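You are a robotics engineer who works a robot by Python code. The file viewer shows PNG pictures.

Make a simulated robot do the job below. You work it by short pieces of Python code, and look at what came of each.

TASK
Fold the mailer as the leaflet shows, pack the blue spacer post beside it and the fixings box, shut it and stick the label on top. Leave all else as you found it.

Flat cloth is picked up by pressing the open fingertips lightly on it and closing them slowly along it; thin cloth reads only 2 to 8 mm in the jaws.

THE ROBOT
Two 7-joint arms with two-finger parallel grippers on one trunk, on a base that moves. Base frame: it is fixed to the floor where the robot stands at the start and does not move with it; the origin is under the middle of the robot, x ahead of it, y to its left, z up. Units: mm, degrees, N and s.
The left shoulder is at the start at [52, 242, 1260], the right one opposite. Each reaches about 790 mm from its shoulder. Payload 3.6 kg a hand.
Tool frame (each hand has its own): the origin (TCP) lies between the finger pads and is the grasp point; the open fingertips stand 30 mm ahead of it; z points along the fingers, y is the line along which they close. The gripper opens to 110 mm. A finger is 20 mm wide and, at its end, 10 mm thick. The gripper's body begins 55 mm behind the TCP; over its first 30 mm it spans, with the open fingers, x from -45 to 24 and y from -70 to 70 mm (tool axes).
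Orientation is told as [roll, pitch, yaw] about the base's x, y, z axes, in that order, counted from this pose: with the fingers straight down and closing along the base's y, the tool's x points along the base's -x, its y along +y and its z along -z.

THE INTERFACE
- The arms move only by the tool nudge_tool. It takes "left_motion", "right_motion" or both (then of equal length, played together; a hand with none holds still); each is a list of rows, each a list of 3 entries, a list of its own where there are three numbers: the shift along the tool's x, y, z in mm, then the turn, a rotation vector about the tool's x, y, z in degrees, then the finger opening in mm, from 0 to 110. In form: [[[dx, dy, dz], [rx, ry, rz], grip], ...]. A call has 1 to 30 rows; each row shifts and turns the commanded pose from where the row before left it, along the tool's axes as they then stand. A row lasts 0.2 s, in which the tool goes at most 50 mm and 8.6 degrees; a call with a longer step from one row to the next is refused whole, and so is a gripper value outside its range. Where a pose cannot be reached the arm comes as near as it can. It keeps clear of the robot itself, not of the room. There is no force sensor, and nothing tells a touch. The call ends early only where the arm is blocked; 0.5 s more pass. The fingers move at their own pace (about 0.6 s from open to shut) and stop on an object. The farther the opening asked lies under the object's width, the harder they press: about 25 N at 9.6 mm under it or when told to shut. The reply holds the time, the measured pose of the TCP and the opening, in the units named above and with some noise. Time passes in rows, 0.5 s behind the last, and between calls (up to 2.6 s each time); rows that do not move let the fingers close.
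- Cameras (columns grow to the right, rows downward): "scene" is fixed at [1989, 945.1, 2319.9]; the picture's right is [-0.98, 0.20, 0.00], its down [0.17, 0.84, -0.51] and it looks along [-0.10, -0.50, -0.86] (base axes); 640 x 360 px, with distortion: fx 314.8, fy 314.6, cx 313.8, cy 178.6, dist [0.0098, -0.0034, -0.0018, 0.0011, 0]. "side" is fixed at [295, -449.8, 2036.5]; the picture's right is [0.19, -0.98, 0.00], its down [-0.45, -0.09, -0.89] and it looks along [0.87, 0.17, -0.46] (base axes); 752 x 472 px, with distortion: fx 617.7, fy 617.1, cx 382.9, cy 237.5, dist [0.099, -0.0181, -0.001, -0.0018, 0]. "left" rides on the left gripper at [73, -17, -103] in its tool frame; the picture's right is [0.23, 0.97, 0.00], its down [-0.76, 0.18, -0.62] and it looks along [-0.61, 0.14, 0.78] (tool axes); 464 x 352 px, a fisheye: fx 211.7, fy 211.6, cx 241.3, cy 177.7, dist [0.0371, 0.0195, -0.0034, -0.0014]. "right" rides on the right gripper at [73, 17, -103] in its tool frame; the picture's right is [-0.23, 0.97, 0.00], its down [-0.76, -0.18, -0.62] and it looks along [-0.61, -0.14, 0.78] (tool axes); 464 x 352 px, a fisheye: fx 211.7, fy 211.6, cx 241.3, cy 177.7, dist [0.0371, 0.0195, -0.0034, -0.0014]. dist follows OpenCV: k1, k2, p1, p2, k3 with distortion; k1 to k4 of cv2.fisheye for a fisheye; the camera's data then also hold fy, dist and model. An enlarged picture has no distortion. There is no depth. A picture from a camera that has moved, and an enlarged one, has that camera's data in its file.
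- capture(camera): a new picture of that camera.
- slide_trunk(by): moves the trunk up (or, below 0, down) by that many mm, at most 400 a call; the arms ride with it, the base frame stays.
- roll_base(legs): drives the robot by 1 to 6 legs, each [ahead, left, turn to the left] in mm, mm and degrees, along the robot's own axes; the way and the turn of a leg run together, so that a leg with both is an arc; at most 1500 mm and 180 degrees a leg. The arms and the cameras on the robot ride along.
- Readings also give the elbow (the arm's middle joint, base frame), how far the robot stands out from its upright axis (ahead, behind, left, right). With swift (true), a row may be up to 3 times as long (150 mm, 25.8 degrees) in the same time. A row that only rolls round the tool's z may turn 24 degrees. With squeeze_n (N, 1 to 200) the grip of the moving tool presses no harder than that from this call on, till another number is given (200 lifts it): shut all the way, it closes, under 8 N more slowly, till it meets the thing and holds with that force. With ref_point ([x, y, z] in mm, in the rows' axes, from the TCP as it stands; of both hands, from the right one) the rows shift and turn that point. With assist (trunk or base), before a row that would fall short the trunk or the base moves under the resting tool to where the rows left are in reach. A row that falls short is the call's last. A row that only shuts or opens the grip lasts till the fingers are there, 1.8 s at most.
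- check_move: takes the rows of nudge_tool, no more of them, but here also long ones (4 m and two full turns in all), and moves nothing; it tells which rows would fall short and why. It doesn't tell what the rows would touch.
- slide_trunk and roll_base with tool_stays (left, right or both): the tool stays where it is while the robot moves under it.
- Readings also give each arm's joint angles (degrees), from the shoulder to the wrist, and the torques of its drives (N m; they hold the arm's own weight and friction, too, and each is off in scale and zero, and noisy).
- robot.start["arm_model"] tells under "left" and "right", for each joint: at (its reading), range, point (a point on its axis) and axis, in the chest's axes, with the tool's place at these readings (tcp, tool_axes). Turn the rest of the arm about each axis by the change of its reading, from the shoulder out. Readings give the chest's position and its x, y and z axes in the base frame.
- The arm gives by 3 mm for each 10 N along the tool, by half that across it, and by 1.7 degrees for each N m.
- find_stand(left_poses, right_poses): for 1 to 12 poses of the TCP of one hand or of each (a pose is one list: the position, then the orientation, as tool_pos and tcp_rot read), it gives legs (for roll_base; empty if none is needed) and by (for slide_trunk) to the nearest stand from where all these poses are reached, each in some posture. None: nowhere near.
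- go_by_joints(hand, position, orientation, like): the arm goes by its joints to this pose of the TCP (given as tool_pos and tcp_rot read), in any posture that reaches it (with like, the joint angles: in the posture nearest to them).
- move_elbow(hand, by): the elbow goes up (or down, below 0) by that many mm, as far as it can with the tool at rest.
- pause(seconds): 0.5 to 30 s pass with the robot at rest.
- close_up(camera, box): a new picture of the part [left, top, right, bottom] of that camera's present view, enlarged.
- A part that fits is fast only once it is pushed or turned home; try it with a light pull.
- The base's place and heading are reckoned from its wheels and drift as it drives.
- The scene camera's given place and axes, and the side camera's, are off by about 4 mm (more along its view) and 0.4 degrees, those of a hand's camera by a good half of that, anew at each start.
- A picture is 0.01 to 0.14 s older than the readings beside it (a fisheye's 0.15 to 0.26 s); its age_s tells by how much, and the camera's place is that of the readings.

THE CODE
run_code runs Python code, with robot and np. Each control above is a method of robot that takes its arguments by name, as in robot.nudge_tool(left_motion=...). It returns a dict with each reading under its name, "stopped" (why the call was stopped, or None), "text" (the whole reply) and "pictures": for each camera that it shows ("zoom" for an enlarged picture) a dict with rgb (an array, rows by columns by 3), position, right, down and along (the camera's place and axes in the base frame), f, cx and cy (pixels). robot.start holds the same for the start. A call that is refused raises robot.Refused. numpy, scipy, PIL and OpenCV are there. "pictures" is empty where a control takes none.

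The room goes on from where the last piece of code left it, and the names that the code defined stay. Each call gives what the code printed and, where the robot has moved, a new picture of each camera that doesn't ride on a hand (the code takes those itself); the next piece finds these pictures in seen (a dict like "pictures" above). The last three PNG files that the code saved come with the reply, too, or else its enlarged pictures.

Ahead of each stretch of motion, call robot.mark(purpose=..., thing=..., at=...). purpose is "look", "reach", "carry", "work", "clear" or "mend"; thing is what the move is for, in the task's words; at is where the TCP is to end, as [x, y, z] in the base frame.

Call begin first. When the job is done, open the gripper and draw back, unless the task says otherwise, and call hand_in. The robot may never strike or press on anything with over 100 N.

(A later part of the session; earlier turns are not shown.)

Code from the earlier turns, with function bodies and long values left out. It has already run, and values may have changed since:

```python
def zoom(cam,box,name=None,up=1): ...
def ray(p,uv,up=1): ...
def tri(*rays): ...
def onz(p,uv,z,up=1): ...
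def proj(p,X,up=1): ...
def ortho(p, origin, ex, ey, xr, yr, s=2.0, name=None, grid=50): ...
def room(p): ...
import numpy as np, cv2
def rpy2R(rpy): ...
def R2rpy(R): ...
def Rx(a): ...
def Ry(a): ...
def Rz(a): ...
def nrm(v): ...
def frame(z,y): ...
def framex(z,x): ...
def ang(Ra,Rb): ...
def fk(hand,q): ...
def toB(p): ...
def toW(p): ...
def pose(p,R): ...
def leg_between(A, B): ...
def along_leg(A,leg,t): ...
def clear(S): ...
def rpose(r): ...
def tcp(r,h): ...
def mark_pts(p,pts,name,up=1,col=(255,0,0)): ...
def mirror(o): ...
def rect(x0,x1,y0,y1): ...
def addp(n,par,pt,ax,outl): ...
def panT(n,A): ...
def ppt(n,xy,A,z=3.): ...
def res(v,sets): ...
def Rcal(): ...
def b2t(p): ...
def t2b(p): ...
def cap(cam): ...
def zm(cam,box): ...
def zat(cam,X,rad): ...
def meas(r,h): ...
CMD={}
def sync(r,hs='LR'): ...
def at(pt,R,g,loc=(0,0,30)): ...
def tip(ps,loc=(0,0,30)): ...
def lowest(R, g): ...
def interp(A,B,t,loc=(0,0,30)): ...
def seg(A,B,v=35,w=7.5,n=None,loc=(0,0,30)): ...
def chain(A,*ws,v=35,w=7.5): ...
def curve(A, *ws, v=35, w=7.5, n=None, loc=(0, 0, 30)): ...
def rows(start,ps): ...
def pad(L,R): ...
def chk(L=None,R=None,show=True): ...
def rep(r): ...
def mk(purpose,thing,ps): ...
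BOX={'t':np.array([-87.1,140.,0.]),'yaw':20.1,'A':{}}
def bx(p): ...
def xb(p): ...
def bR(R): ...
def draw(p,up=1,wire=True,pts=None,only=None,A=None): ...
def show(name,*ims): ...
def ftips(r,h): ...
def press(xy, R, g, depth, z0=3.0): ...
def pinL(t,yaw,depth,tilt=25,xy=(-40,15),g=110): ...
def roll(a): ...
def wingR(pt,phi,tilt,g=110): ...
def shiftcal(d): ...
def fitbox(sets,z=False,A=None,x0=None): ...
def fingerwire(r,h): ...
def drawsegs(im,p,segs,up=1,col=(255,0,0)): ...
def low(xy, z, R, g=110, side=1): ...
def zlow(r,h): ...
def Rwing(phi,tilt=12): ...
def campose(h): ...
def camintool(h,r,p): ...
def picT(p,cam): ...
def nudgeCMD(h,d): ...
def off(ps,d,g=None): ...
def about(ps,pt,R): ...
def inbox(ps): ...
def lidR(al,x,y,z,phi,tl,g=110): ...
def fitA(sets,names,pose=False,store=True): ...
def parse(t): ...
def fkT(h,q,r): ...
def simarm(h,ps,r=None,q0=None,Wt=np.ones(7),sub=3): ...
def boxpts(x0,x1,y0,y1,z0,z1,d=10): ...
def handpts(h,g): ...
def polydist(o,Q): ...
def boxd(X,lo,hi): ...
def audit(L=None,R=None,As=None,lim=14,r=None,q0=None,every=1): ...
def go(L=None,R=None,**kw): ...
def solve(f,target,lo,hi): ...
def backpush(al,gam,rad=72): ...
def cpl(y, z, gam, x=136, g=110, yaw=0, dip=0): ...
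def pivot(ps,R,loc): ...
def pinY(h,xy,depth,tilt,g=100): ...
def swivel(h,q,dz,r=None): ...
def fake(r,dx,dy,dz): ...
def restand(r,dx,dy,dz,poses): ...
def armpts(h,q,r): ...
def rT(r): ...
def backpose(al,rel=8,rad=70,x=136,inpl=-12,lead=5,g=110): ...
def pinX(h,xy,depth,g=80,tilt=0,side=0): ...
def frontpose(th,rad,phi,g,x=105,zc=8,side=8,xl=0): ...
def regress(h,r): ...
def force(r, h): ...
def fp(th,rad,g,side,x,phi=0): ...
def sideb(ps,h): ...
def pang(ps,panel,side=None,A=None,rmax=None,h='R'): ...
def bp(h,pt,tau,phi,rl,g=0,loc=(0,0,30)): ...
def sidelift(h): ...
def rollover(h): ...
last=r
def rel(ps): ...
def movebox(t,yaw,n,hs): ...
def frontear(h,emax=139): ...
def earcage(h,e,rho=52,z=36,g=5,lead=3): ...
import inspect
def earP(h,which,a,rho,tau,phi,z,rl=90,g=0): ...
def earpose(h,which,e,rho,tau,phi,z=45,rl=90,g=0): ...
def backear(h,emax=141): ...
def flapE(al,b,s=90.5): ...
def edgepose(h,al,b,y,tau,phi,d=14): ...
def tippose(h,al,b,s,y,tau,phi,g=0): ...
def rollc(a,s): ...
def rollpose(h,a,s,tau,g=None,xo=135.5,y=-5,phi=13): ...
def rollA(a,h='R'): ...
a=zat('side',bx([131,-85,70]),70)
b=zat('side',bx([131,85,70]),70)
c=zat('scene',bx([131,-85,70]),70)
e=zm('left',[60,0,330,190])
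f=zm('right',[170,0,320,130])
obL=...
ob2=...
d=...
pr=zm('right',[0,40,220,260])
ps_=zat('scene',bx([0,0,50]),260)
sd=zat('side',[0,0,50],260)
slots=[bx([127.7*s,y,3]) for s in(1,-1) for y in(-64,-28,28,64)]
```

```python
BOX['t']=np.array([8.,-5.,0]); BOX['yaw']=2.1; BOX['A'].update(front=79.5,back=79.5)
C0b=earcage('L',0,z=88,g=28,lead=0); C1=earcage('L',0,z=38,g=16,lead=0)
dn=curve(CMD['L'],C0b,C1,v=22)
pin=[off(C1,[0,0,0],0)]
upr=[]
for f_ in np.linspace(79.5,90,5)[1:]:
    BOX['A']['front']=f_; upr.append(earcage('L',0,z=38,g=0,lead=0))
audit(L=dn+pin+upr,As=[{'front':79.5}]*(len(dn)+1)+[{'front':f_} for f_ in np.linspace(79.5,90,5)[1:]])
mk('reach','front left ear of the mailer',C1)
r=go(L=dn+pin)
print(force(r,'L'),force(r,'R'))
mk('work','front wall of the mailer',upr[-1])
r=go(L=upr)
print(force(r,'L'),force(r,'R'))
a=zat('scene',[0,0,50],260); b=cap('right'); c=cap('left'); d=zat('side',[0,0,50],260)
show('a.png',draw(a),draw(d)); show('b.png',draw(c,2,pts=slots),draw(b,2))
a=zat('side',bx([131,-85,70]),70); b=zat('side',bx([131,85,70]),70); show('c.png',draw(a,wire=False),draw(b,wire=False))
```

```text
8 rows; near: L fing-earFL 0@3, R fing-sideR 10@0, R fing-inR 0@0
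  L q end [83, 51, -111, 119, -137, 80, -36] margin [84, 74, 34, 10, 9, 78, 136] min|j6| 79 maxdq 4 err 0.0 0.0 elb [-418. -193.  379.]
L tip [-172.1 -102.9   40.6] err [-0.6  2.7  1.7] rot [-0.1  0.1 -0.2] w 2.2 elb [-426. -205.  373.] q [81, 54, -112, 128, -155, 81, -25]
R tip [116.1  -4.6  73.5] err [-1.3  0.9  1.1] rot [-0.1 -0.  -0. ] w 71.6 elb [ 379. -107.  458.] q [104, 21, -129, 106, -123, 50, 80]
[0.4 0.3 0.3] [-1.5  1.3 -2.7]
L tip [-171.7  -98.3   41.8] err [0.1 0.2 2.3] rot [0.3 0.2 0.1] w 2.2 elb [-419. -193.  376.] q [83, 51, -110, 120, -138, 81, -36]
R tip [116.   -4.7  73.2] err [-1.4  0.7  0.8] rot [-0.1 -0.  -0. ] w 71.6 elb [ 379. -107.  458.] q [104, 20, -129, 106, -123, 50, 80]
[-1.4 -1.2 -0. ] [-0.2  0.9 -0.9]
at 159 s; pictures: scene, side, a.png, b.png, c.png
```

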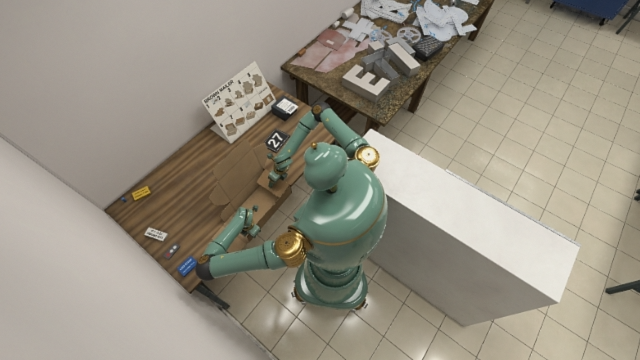

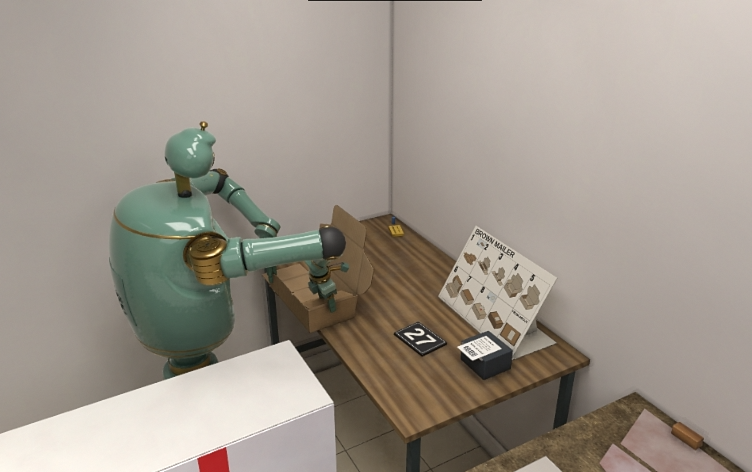

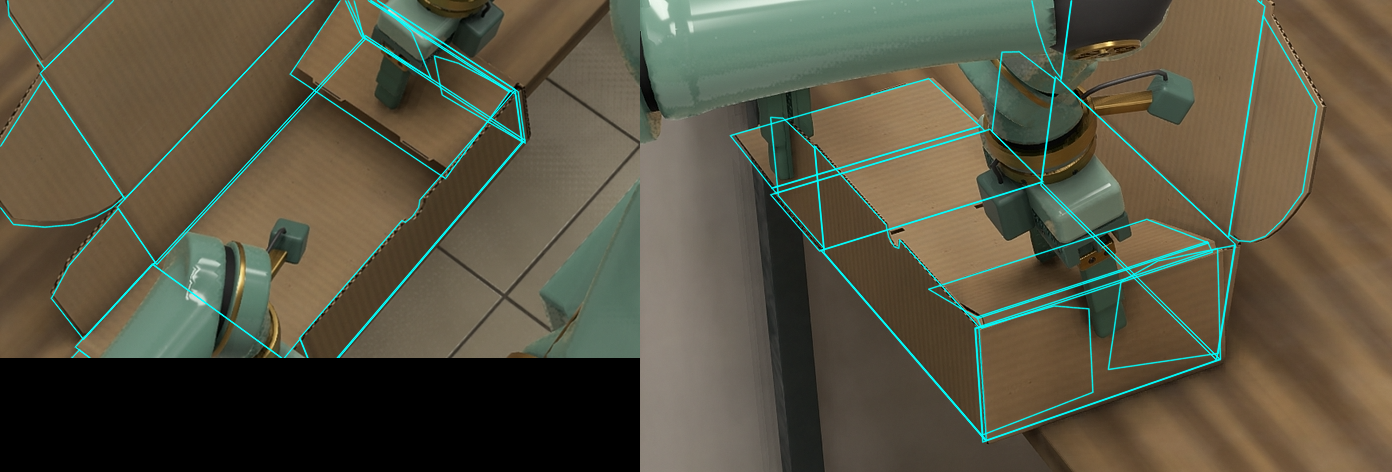

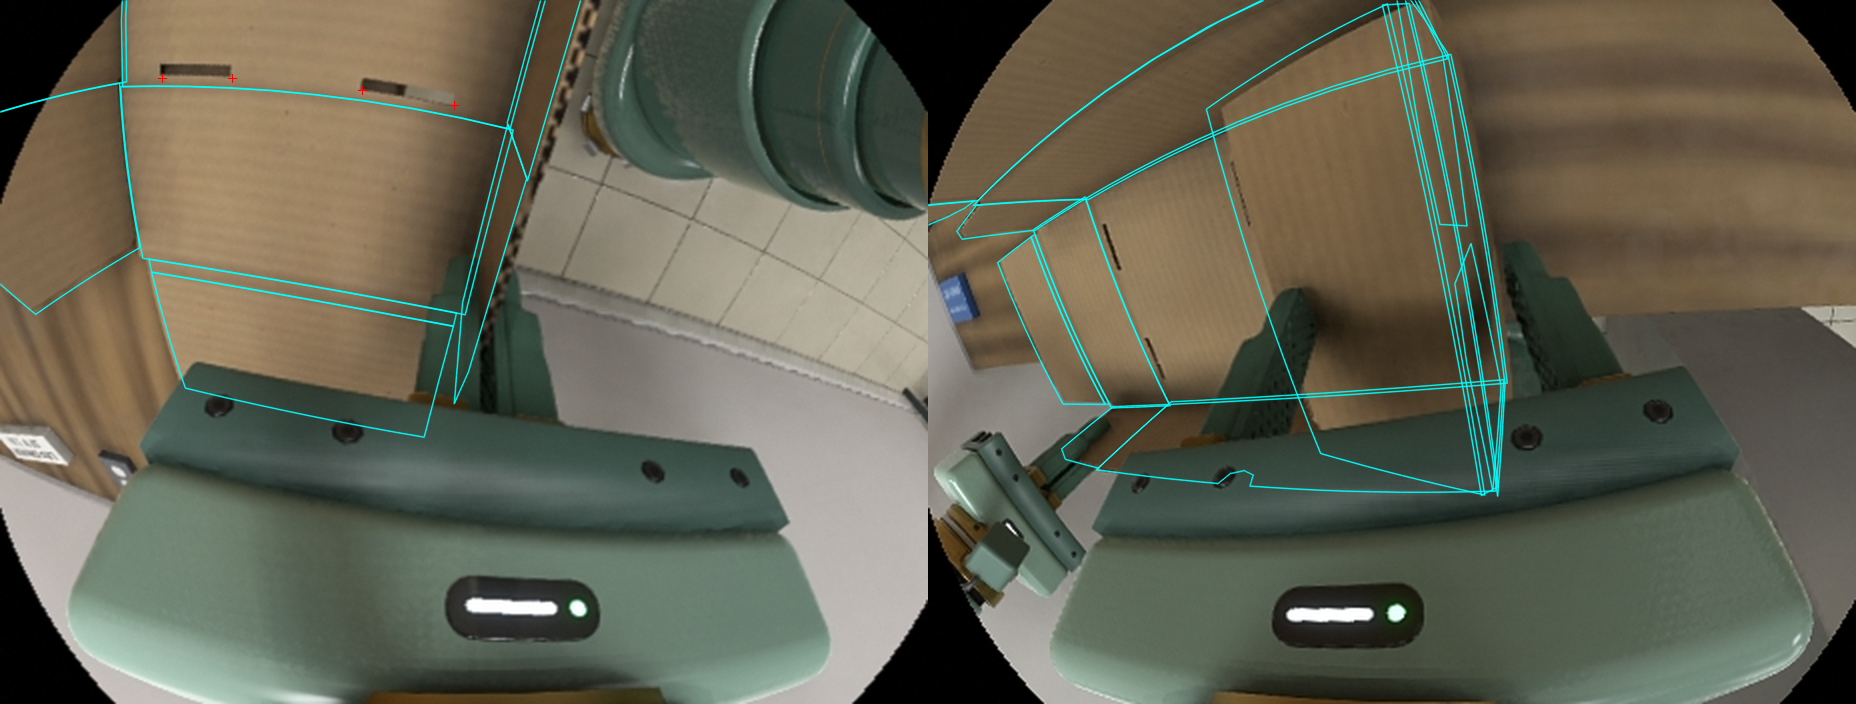

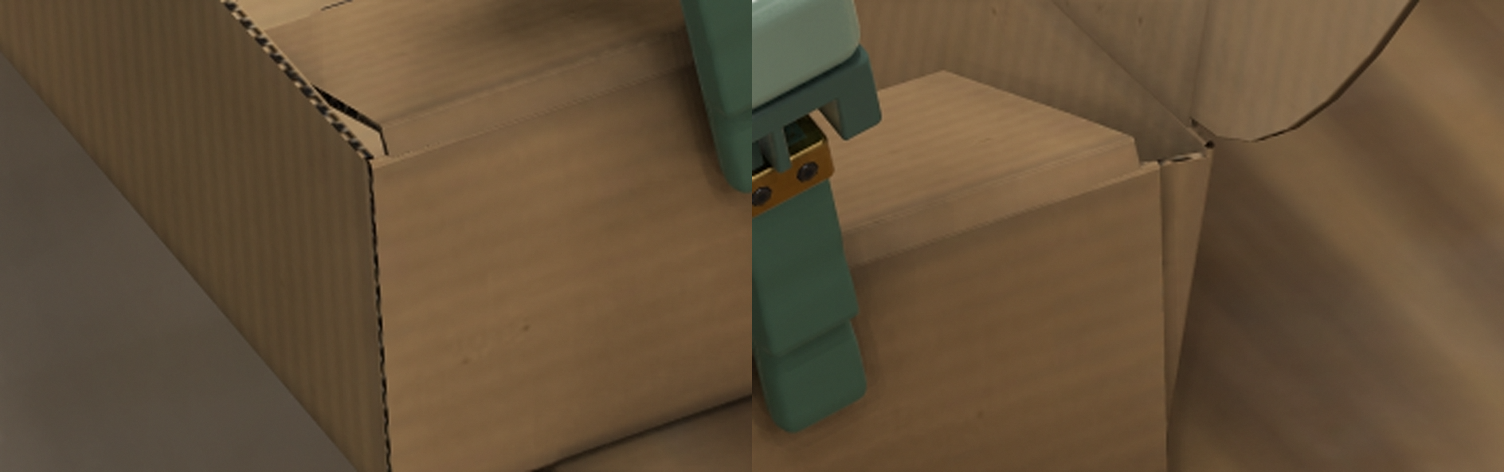

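```python
BOX['t']=np.array([10.,-5.,0])
P,R_=meas(last,'R'); w=last['right_width']; c0=xb(P+R_@np.array([0,-w/2,30])); print(c0,xb(P+R_@np.array([0,w/2,30])))
print([ (a,s,rollc(a,s).round(1)) for a in (197,200) for s in (54,56,58)])
ro2=[(204,57,9,None,141),(210,57,8,None,138),(216,57,7,None,136),(222,57,6,None,135.5),(228,57,5,None,135.5)]
P2=[rollpose('R',*s,y=-4) for s in ro2]
for p in P2: print(xb(tip(p,(0,-p[2]/2,30))).round(),xb(tip(p,(0,p[2]/2,30))).round(),round(p[2]))
audit(R=P2,As=[rollA(s[0]) for s in ro2])
mk('work','right inner wall of the mailer',P2[-1])
r=go(R=P2); BOX['A'].update(rollA(228))
print(force(r,'L'),force(r,'R'))
a=zat('scene',[110,0,60],150); b=cap('right'); c=cap('left'); d=zat('side',[110,0,60],150)
show('a.png',draw(a),draw(d)); show('b.png',draw(c,2),draw(b,2))
a=zat('side',bx([131,-85,70]),70); b=zat('side',bx([131,85,70]),70); show('c.png',draw(a,wire=False),draw(b,wire=False))
```

```text
[70.6 -4.1 79.3] [141.2  -3.2  67.1]
[(197, 54, array([74.5, 80.4])), (197, 56, array([72.6, 79.8])), (197, 58, array([70.7, 79.2])), (200, 54, array([75.2, 77.5])), (200, 56, array([73.3, 76.8])), (200, 58, array([71.4, 76.2]))]
[74. -4. 73.] [141.  -2.  62.] 68
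[76. -4. 67.] [138.  -2.  58.] 63
[79. -4. 61.] [136.  -2.  55.] 58
[82. -4. 56.] [136.  -3.  51.] 53
[86. -4. 52.] [136.  -3.  47.] 49
5 rows; near: L fing-earFL 0@0, R fing-earBR 8@4, R fing-earFR 7@4, R fing-sideR 1@4, R fing-topR 6@4, R fing-inR 0@0
  R q end [102, 16, -131, 102, -125, 52, 80] margin [67, 39, 16, 39, 39, 112, 92] min|j6| 49 maxdq 1 err 0.0 0.0 elb [ 359. -102.  448.]
L tip [-169.1  -99.5   40.2] err [ 2.5 -1.1  0.7] rot [ 0.4 -0.1  0.1] w 2.2 elb [-419. -196.  377.] q [82, 51, -110, 119, -138, 81, -36]
R tip [119.5  -2.1  58.6] err [-1.1  2.3  9.2] rot [ 0.1  0.7 -0. ] w 52.5 elb [ 365. -106.  448.] q [102, 18, -129, 103, -125, 54, 78]
[-2.3 -2.1  4.6] [ -1.4   2.5 -24.2]
at 160 s; pictures: scene, side, a.png, b.png, c.png
```

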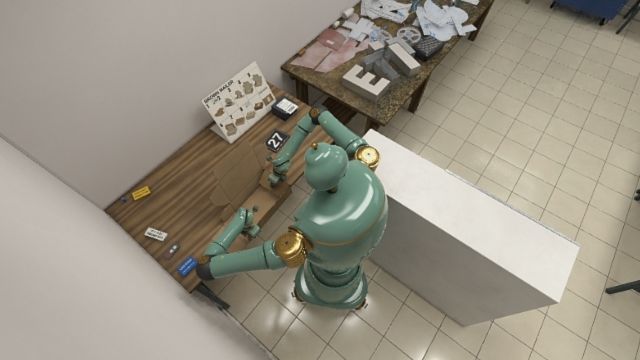

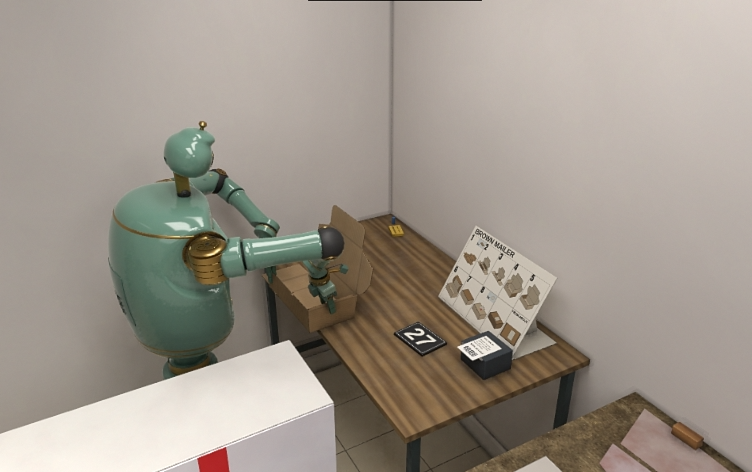

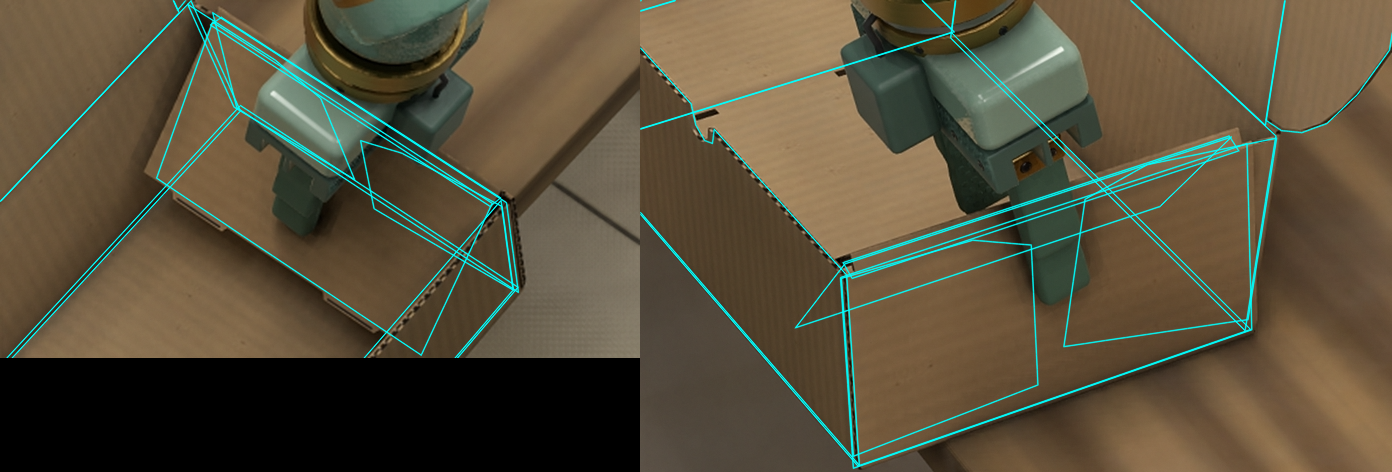

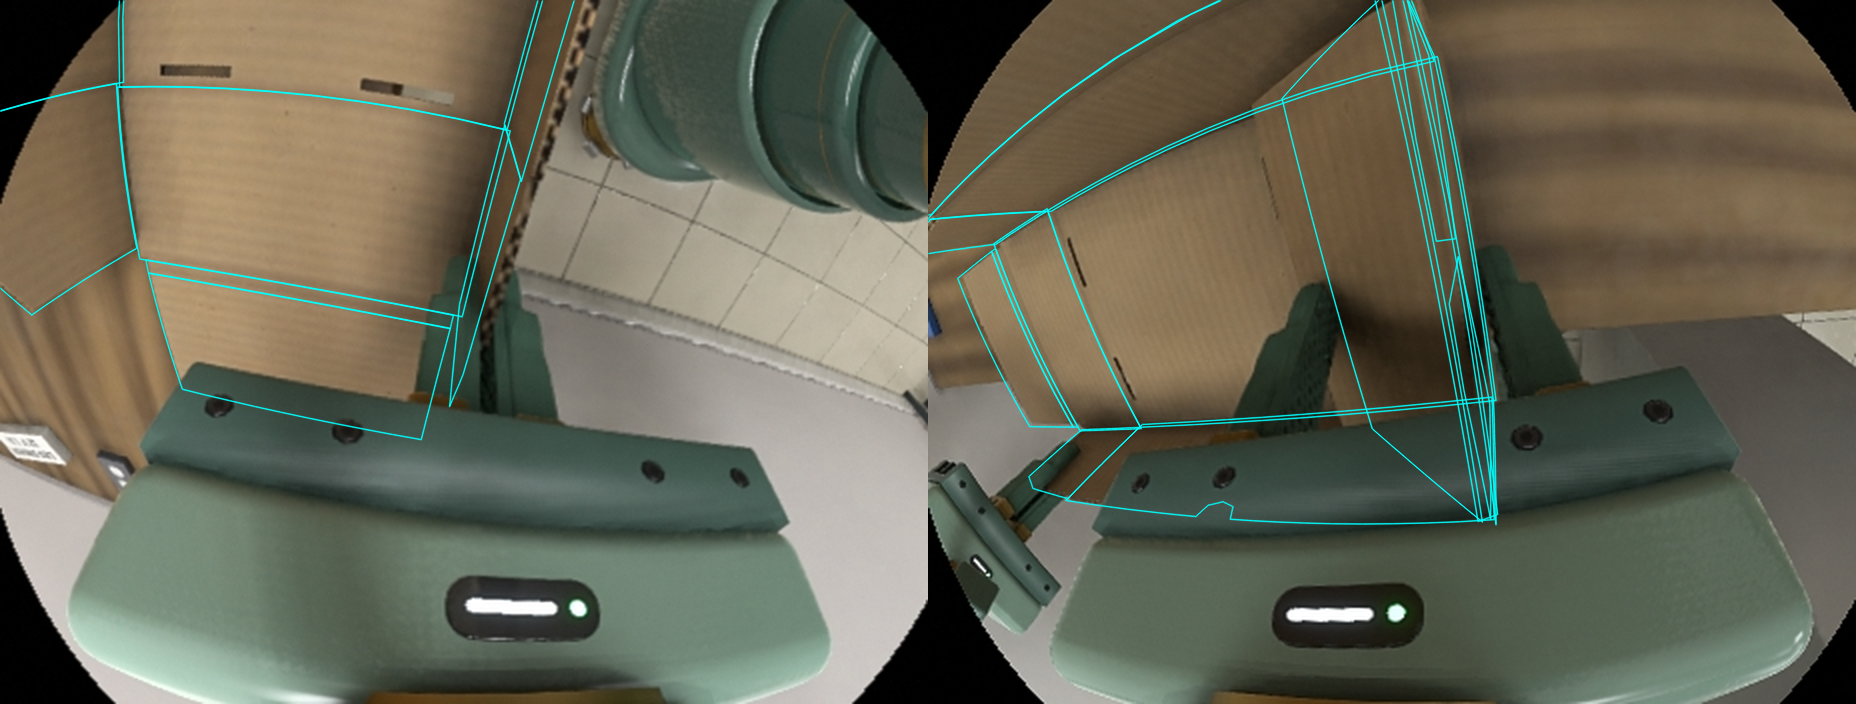

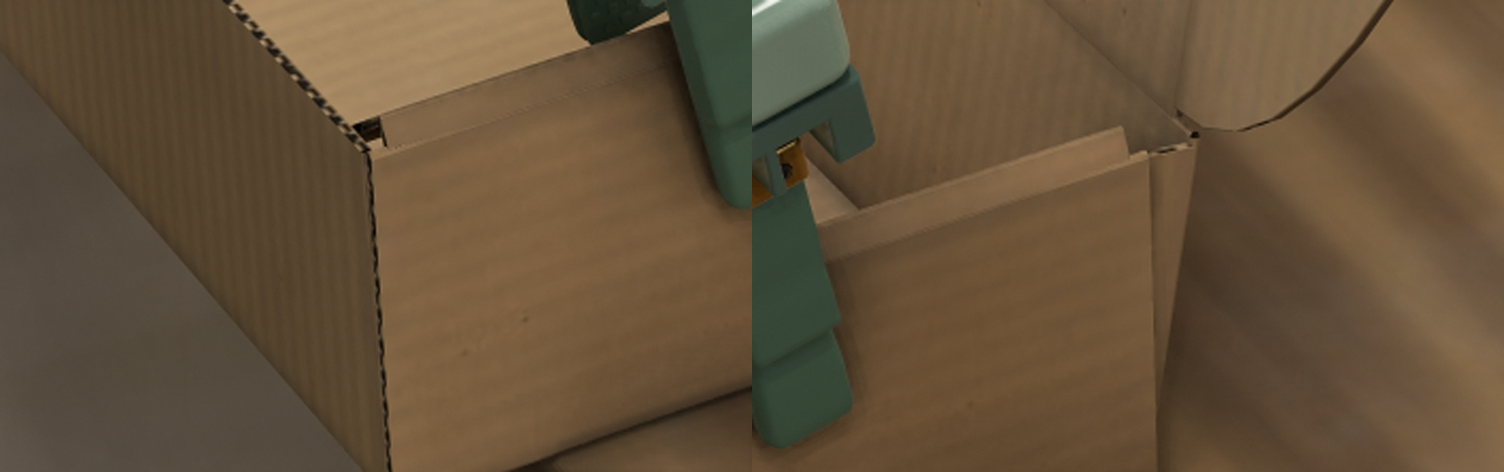

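```python
r=robot.pause(seconds=2); last=r; rep(r); print(force(r,'L'),force(r,'R'))
a=zat('side',bx([131,-85,70]),70); b=zat('side',bx([131,85,70]),70); show('c.png',draw(a,wire=False),draw(b,wire=False))
f=zm('right',[170,0,320,130]); g_=zat('scene',bx([131,85,70]),70); show('b.png',draw(f,1.5,wire=False),draw(g_,1.5,wire=False))
```

```text
L tip [-169.8  -99.3   41.3] err [ 2.  -0.8  1.8] rot [ 0.2  0.2 -0.1] w 2.2 elb [-419. -192.  378.] q [83, 51, -110, 119, -138, 81, -36]
R tip [120.1  -1.6  53.1] err [-0.8  2.9  3.7] rot [-0.1  0.1 -0.1] w 50.5 elb [ 362. -102.  445.] q [101, 17, -130, 102, -125, 54, 78]
[-1.5  0.1  1.3] [-0.9  1.6 -8.2]
at 162 s; pictures: scene, side, c.png, b.png
```

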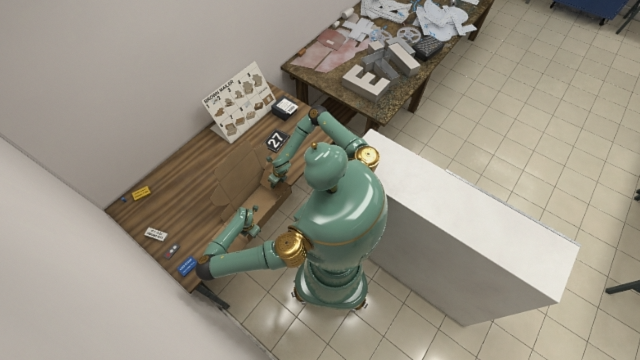

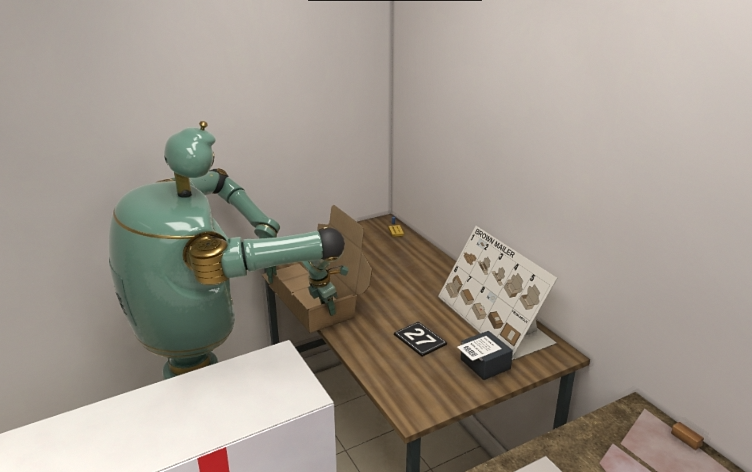

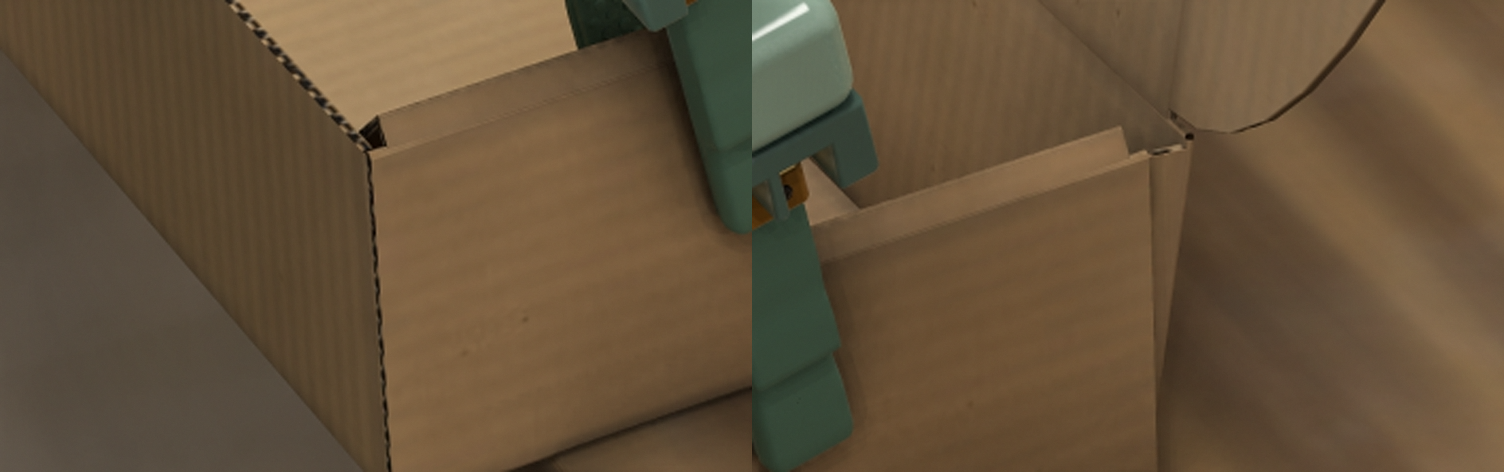

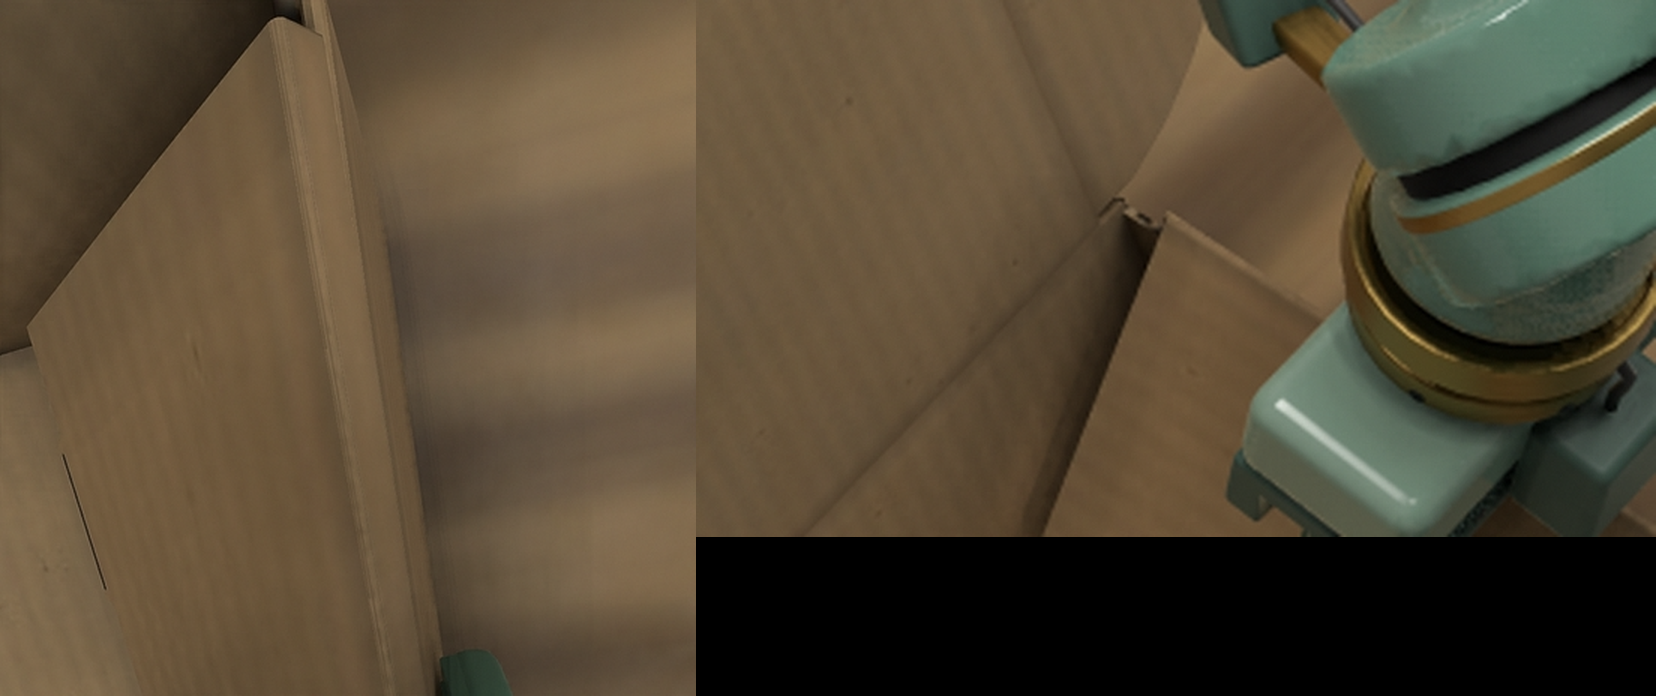

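```python
ro3=[(a,57,5*(262-a)/34,None,135.5) for a in np.linspace(228,256,13)[1:]]
P3=[rollpose('R',*s,y=-4) for s in ro3]
print(xb(tip(P3[-1],(0,-P3[-1][2]/2,30))).round(),P3[-1][2])
audit(R=P3,As=[rollA(s[0]) for s in ro3])
mk('work','right inner wall of the mailer',P3[-1])
r=go(R=P3); BOX['A'].update(rollA(256)); BOX['A']['back']=84
print(force(r,'L'),force(r,'R'))
a=zat('scene',[110,0,60],150); b=cap('right'); c=cap('left'); d=zat('side',[110,0,60],150)
show('a.png',draw(a,wire=False),draw(d,wire=False)); show('b.png',draw(c,2),draw(b,2,wire=False))
a=zat('side',bx([131,-85,70]),70); b=zat('side',bx([131,85,70]),70); show('c.png',draw(a,wire=False),draw(b,wire=False))
```

```text
[110.  -4.  36.] 25.688406908569874
12 rows; near: L fing-earFL 0@0, R fing-earBR 7@11, R fing-earFR 7@11, R fing-sideR 1@0, R fing-topR 3@11, R fing-inR 0@0
  R q end [100, 15, -132, 100, -127, 56, 80] margin [69, 38, 15, 42, 37, 108, 92] min|j6| 53 maxdq 0 err 0.0 0.0 elb [ 351. -101.  440.]
L tip [-169.8  -99.7   41.3] err [ 2.  -1.2  1.8] rot [ 0.3  0.2 -0.1] w 2.2 elb [-418. -193.  381.] q [82, 51, -110, 119, -138, 81, -36]
R tip [130.1  -2.7  43. ] err [-2.5  1.5  7.1] rot [ 0.4  0.3 -0.3] w 30.8 elb [ 358. -106.  440.] q [99, 16, -130, 100, -128, 58, 79]
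[-3.7 -1.   1.4] [  1.9   1.1 -16.5]
at 166 s; pictures: scene, side, a.png, b.png, c.png
```

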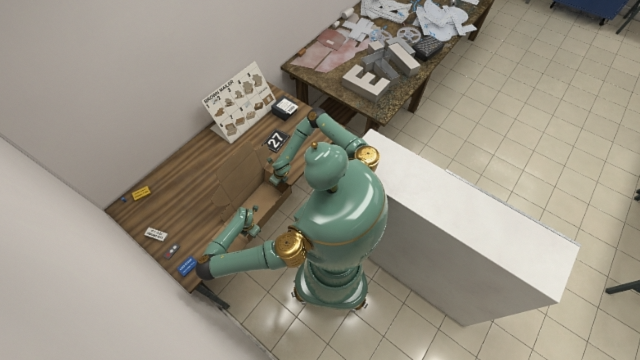

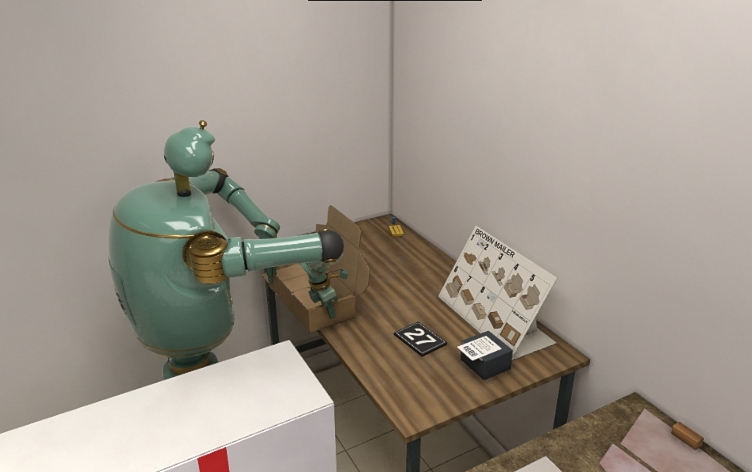

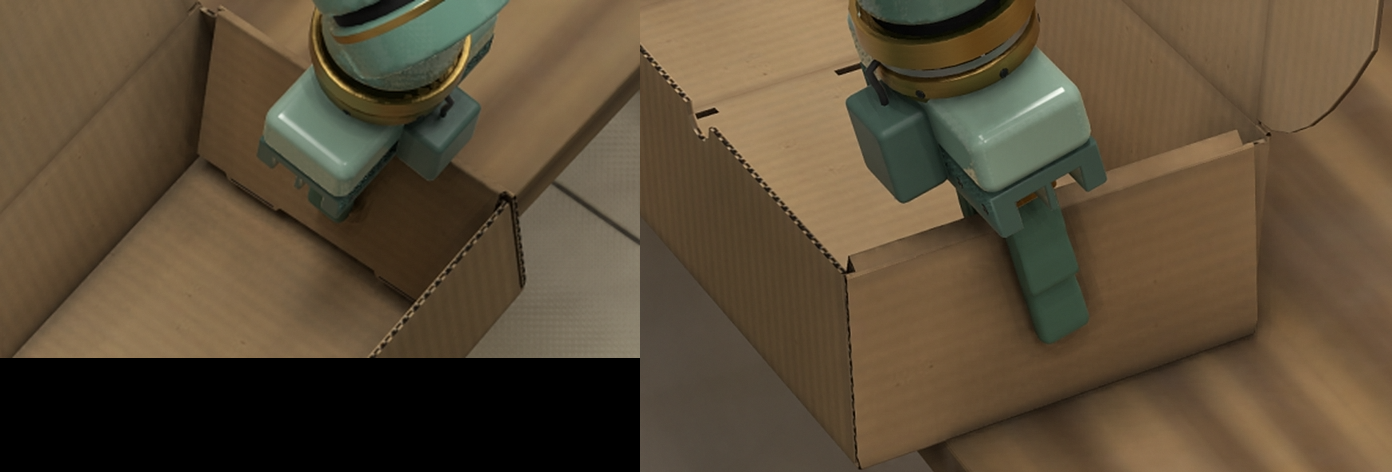

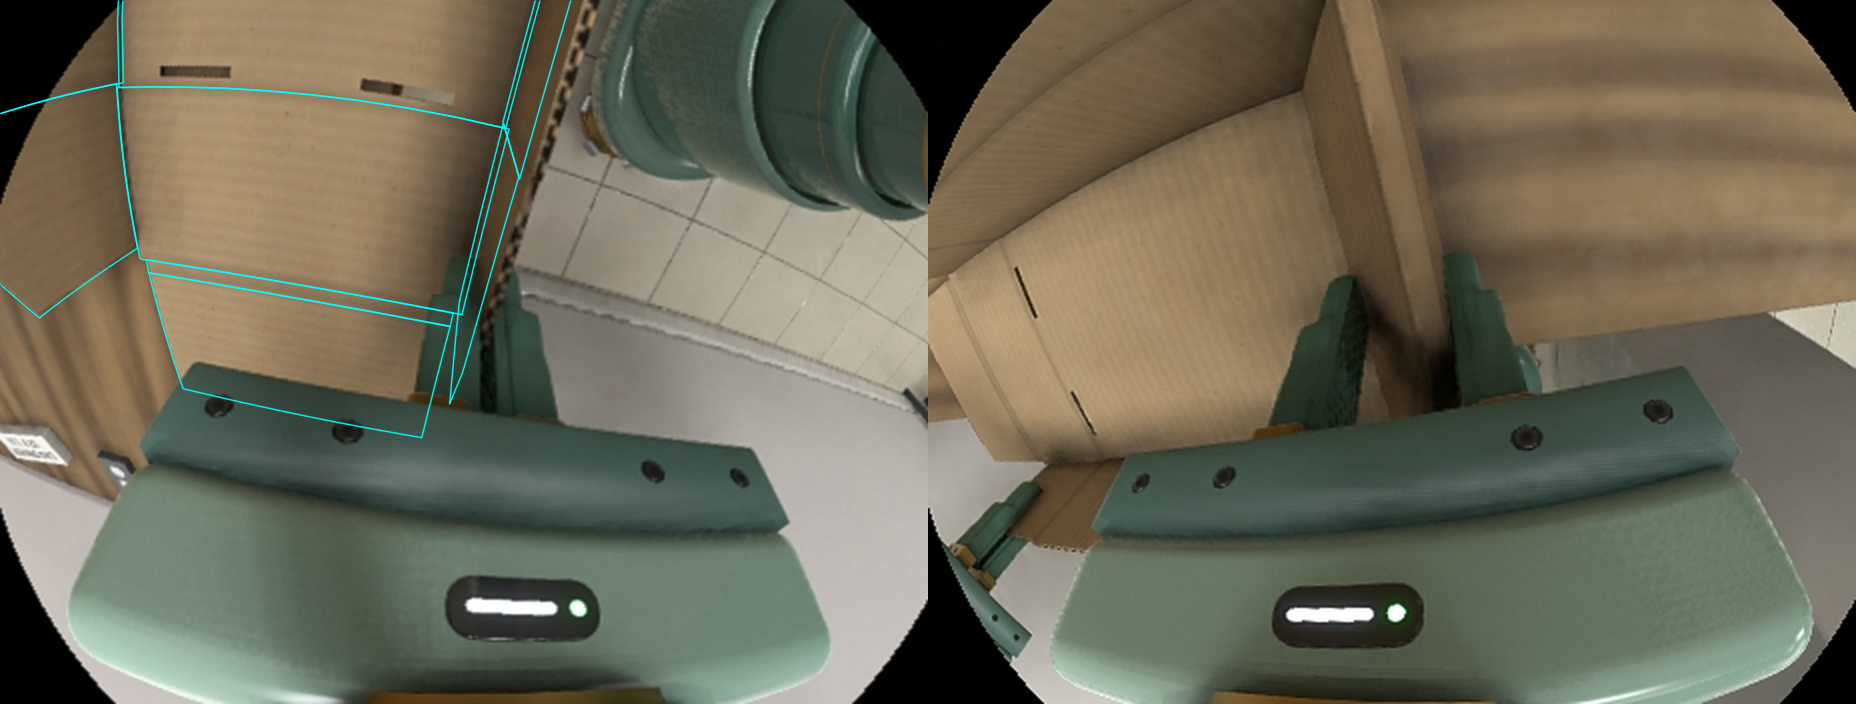

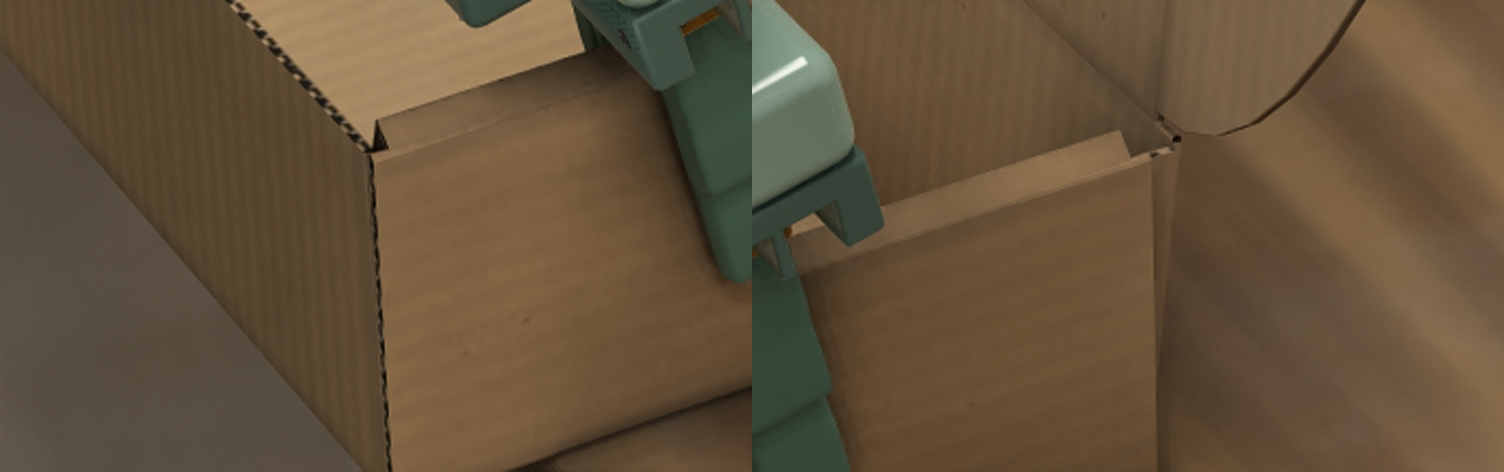

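```python
def sq(h,gap,z,g,xo=135.0,y=-4,phi=13): return bp(h,[xo-gap/2,y,z],0,phi,180,g)
P4=[sq('R',gap,z,g) for gap,z,g in[(25,38,23),(23,39,20),(21,39.5,17),(19,39.5,14),(17,39.5,11),(15,39,8),(13,38.5,5),(11.5,38,2),(11,38,0)]]
print(xb(tip(CMD['R'])))
mk('work','right inner wall of the mailer',P4[-1])
r=go(R=P4); BOX['A'].update(rollA(270)); BOX['A']['back']=86
print(force(r,'L'),force(r,'R'))
a=zat('scene',[130,0,40],110); b=zm('right',[130,0,320,220]); d=zat('side',[110,0,60],150)
show('a.png',draw(a,1.5,wire=False),draw(d,wire=False)); show('b.png',draw(b,2,wire=False))
a=zat('side',bx([131,-85,70]),70); b=zat('side',bx([131,85,70]),70); show('c.png',draw(a,wire=False),draw(b,wire=False))
```

```text
[122.7  -4.   35.8]
L tip [-171.3  -98.3   41. ] err [0.4 0.3 1.5] rot [ 0.1  0.1 -0.1] w 2.2 elb [-417. -196.  378.] q [82, 51, -110, 119, -138, 81, -36]
R tip [140.6  -2.7  37.6] err [ 1.   1.7 -0.3] rot [-0.2  0.1 -0.2] w 8.5 elb [ 360. -102.  440.] q [99, 16, -130, 100, -128, 58, 78]
[1.4 0.1 0.2] [-1.1 -1.   0.1]
at 168 s; pictures: scene, side, a.png, b.png, c.png
```

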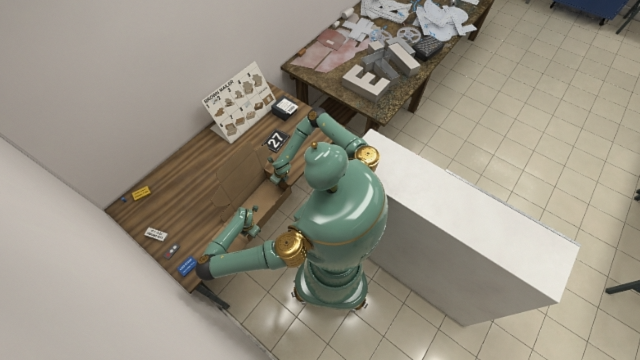

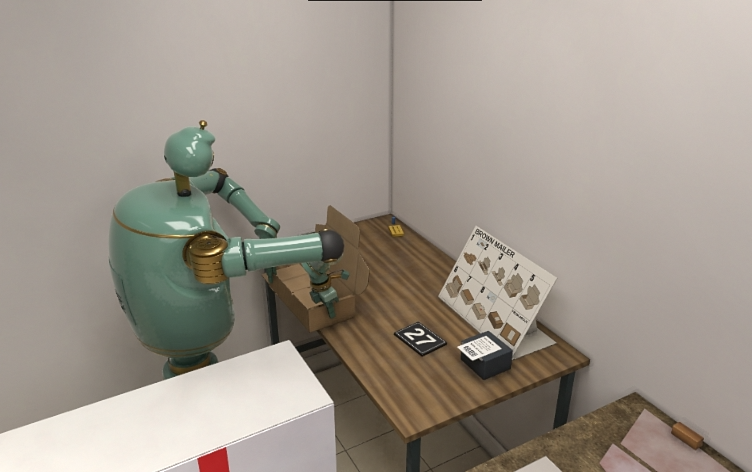

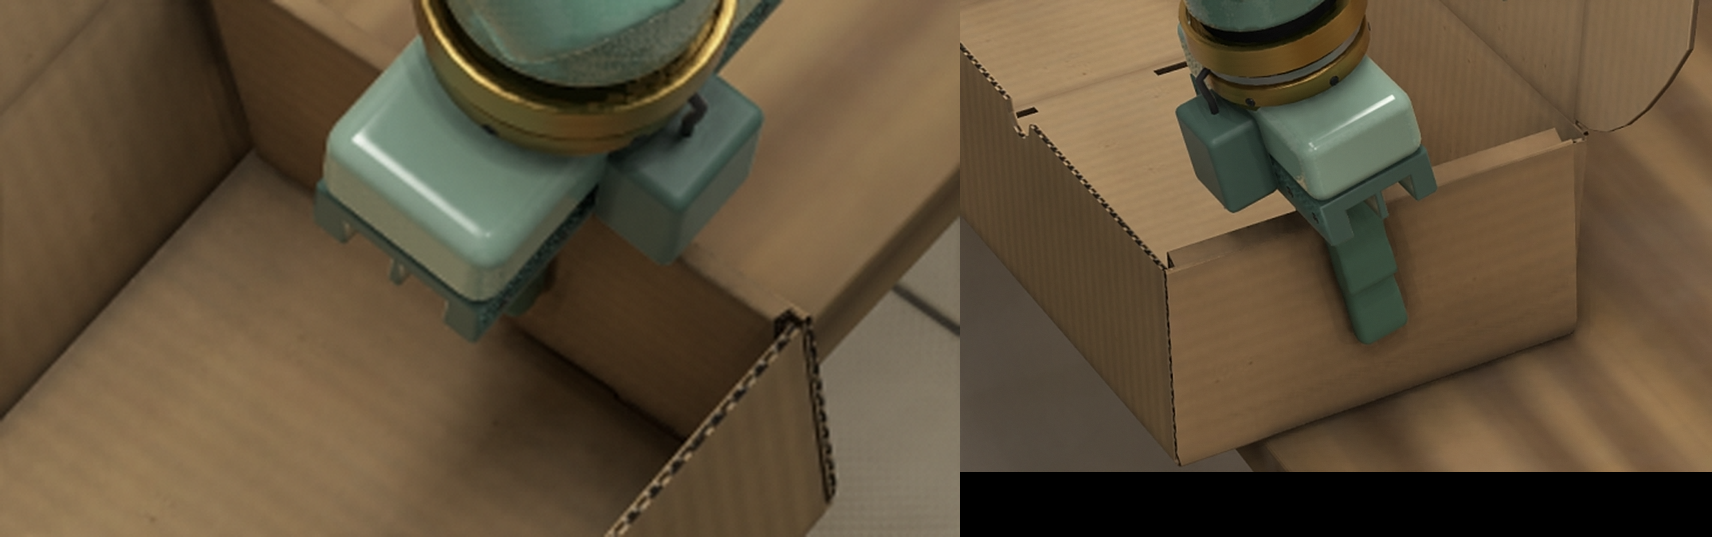

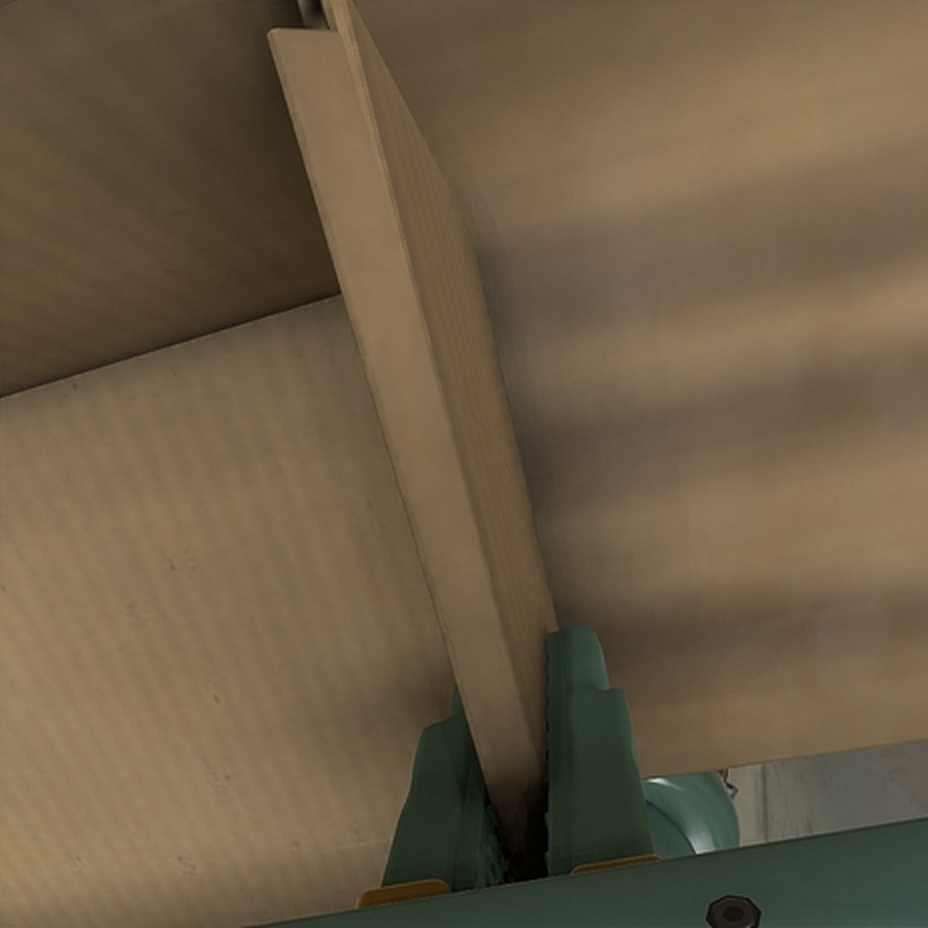

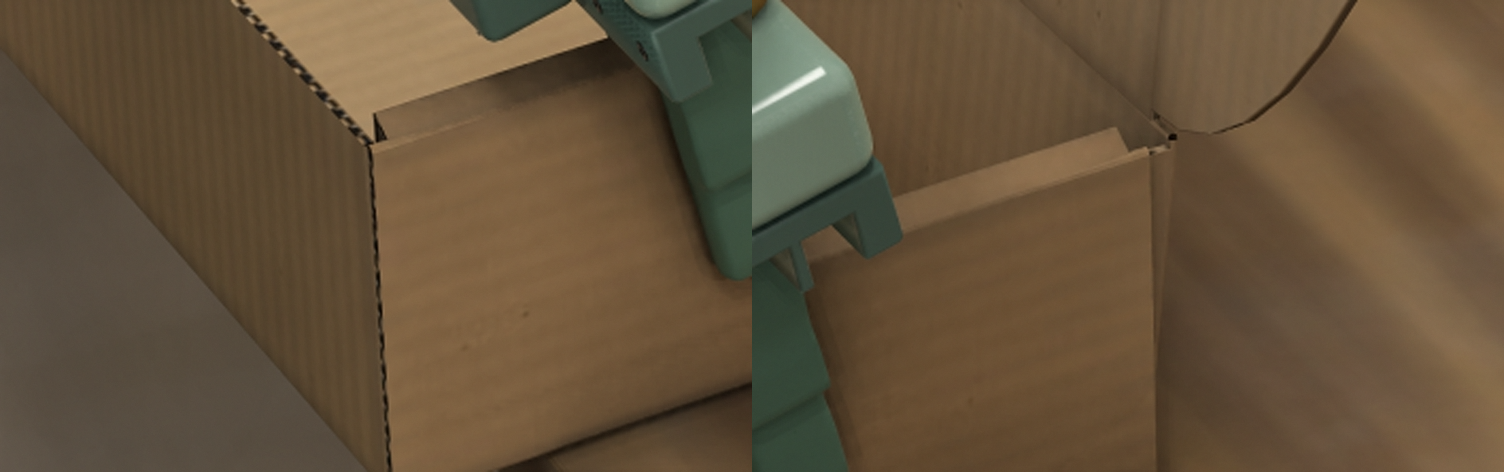

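```python
a=zat('scene',bx([126,-40,20]),55); b=zat('scene',bx([126,55,30]),55); c=zat('scene',bx([128,-80,85]),45)
def enh(p,up=2):
    im=draw(p,up,wire=False).astype(float); lo,hi=np.percentile(im,[0.5,99]); return (np.clip((im-lo)/(hi-lo),0,1)**0.6*255).astype(np.uint8)
show('a.png',enh(a)); show('b.png',enh(b)); show('c.png',enh(c))
```

```text
at 168 s; pictures: a.png, b.png, c.png
```

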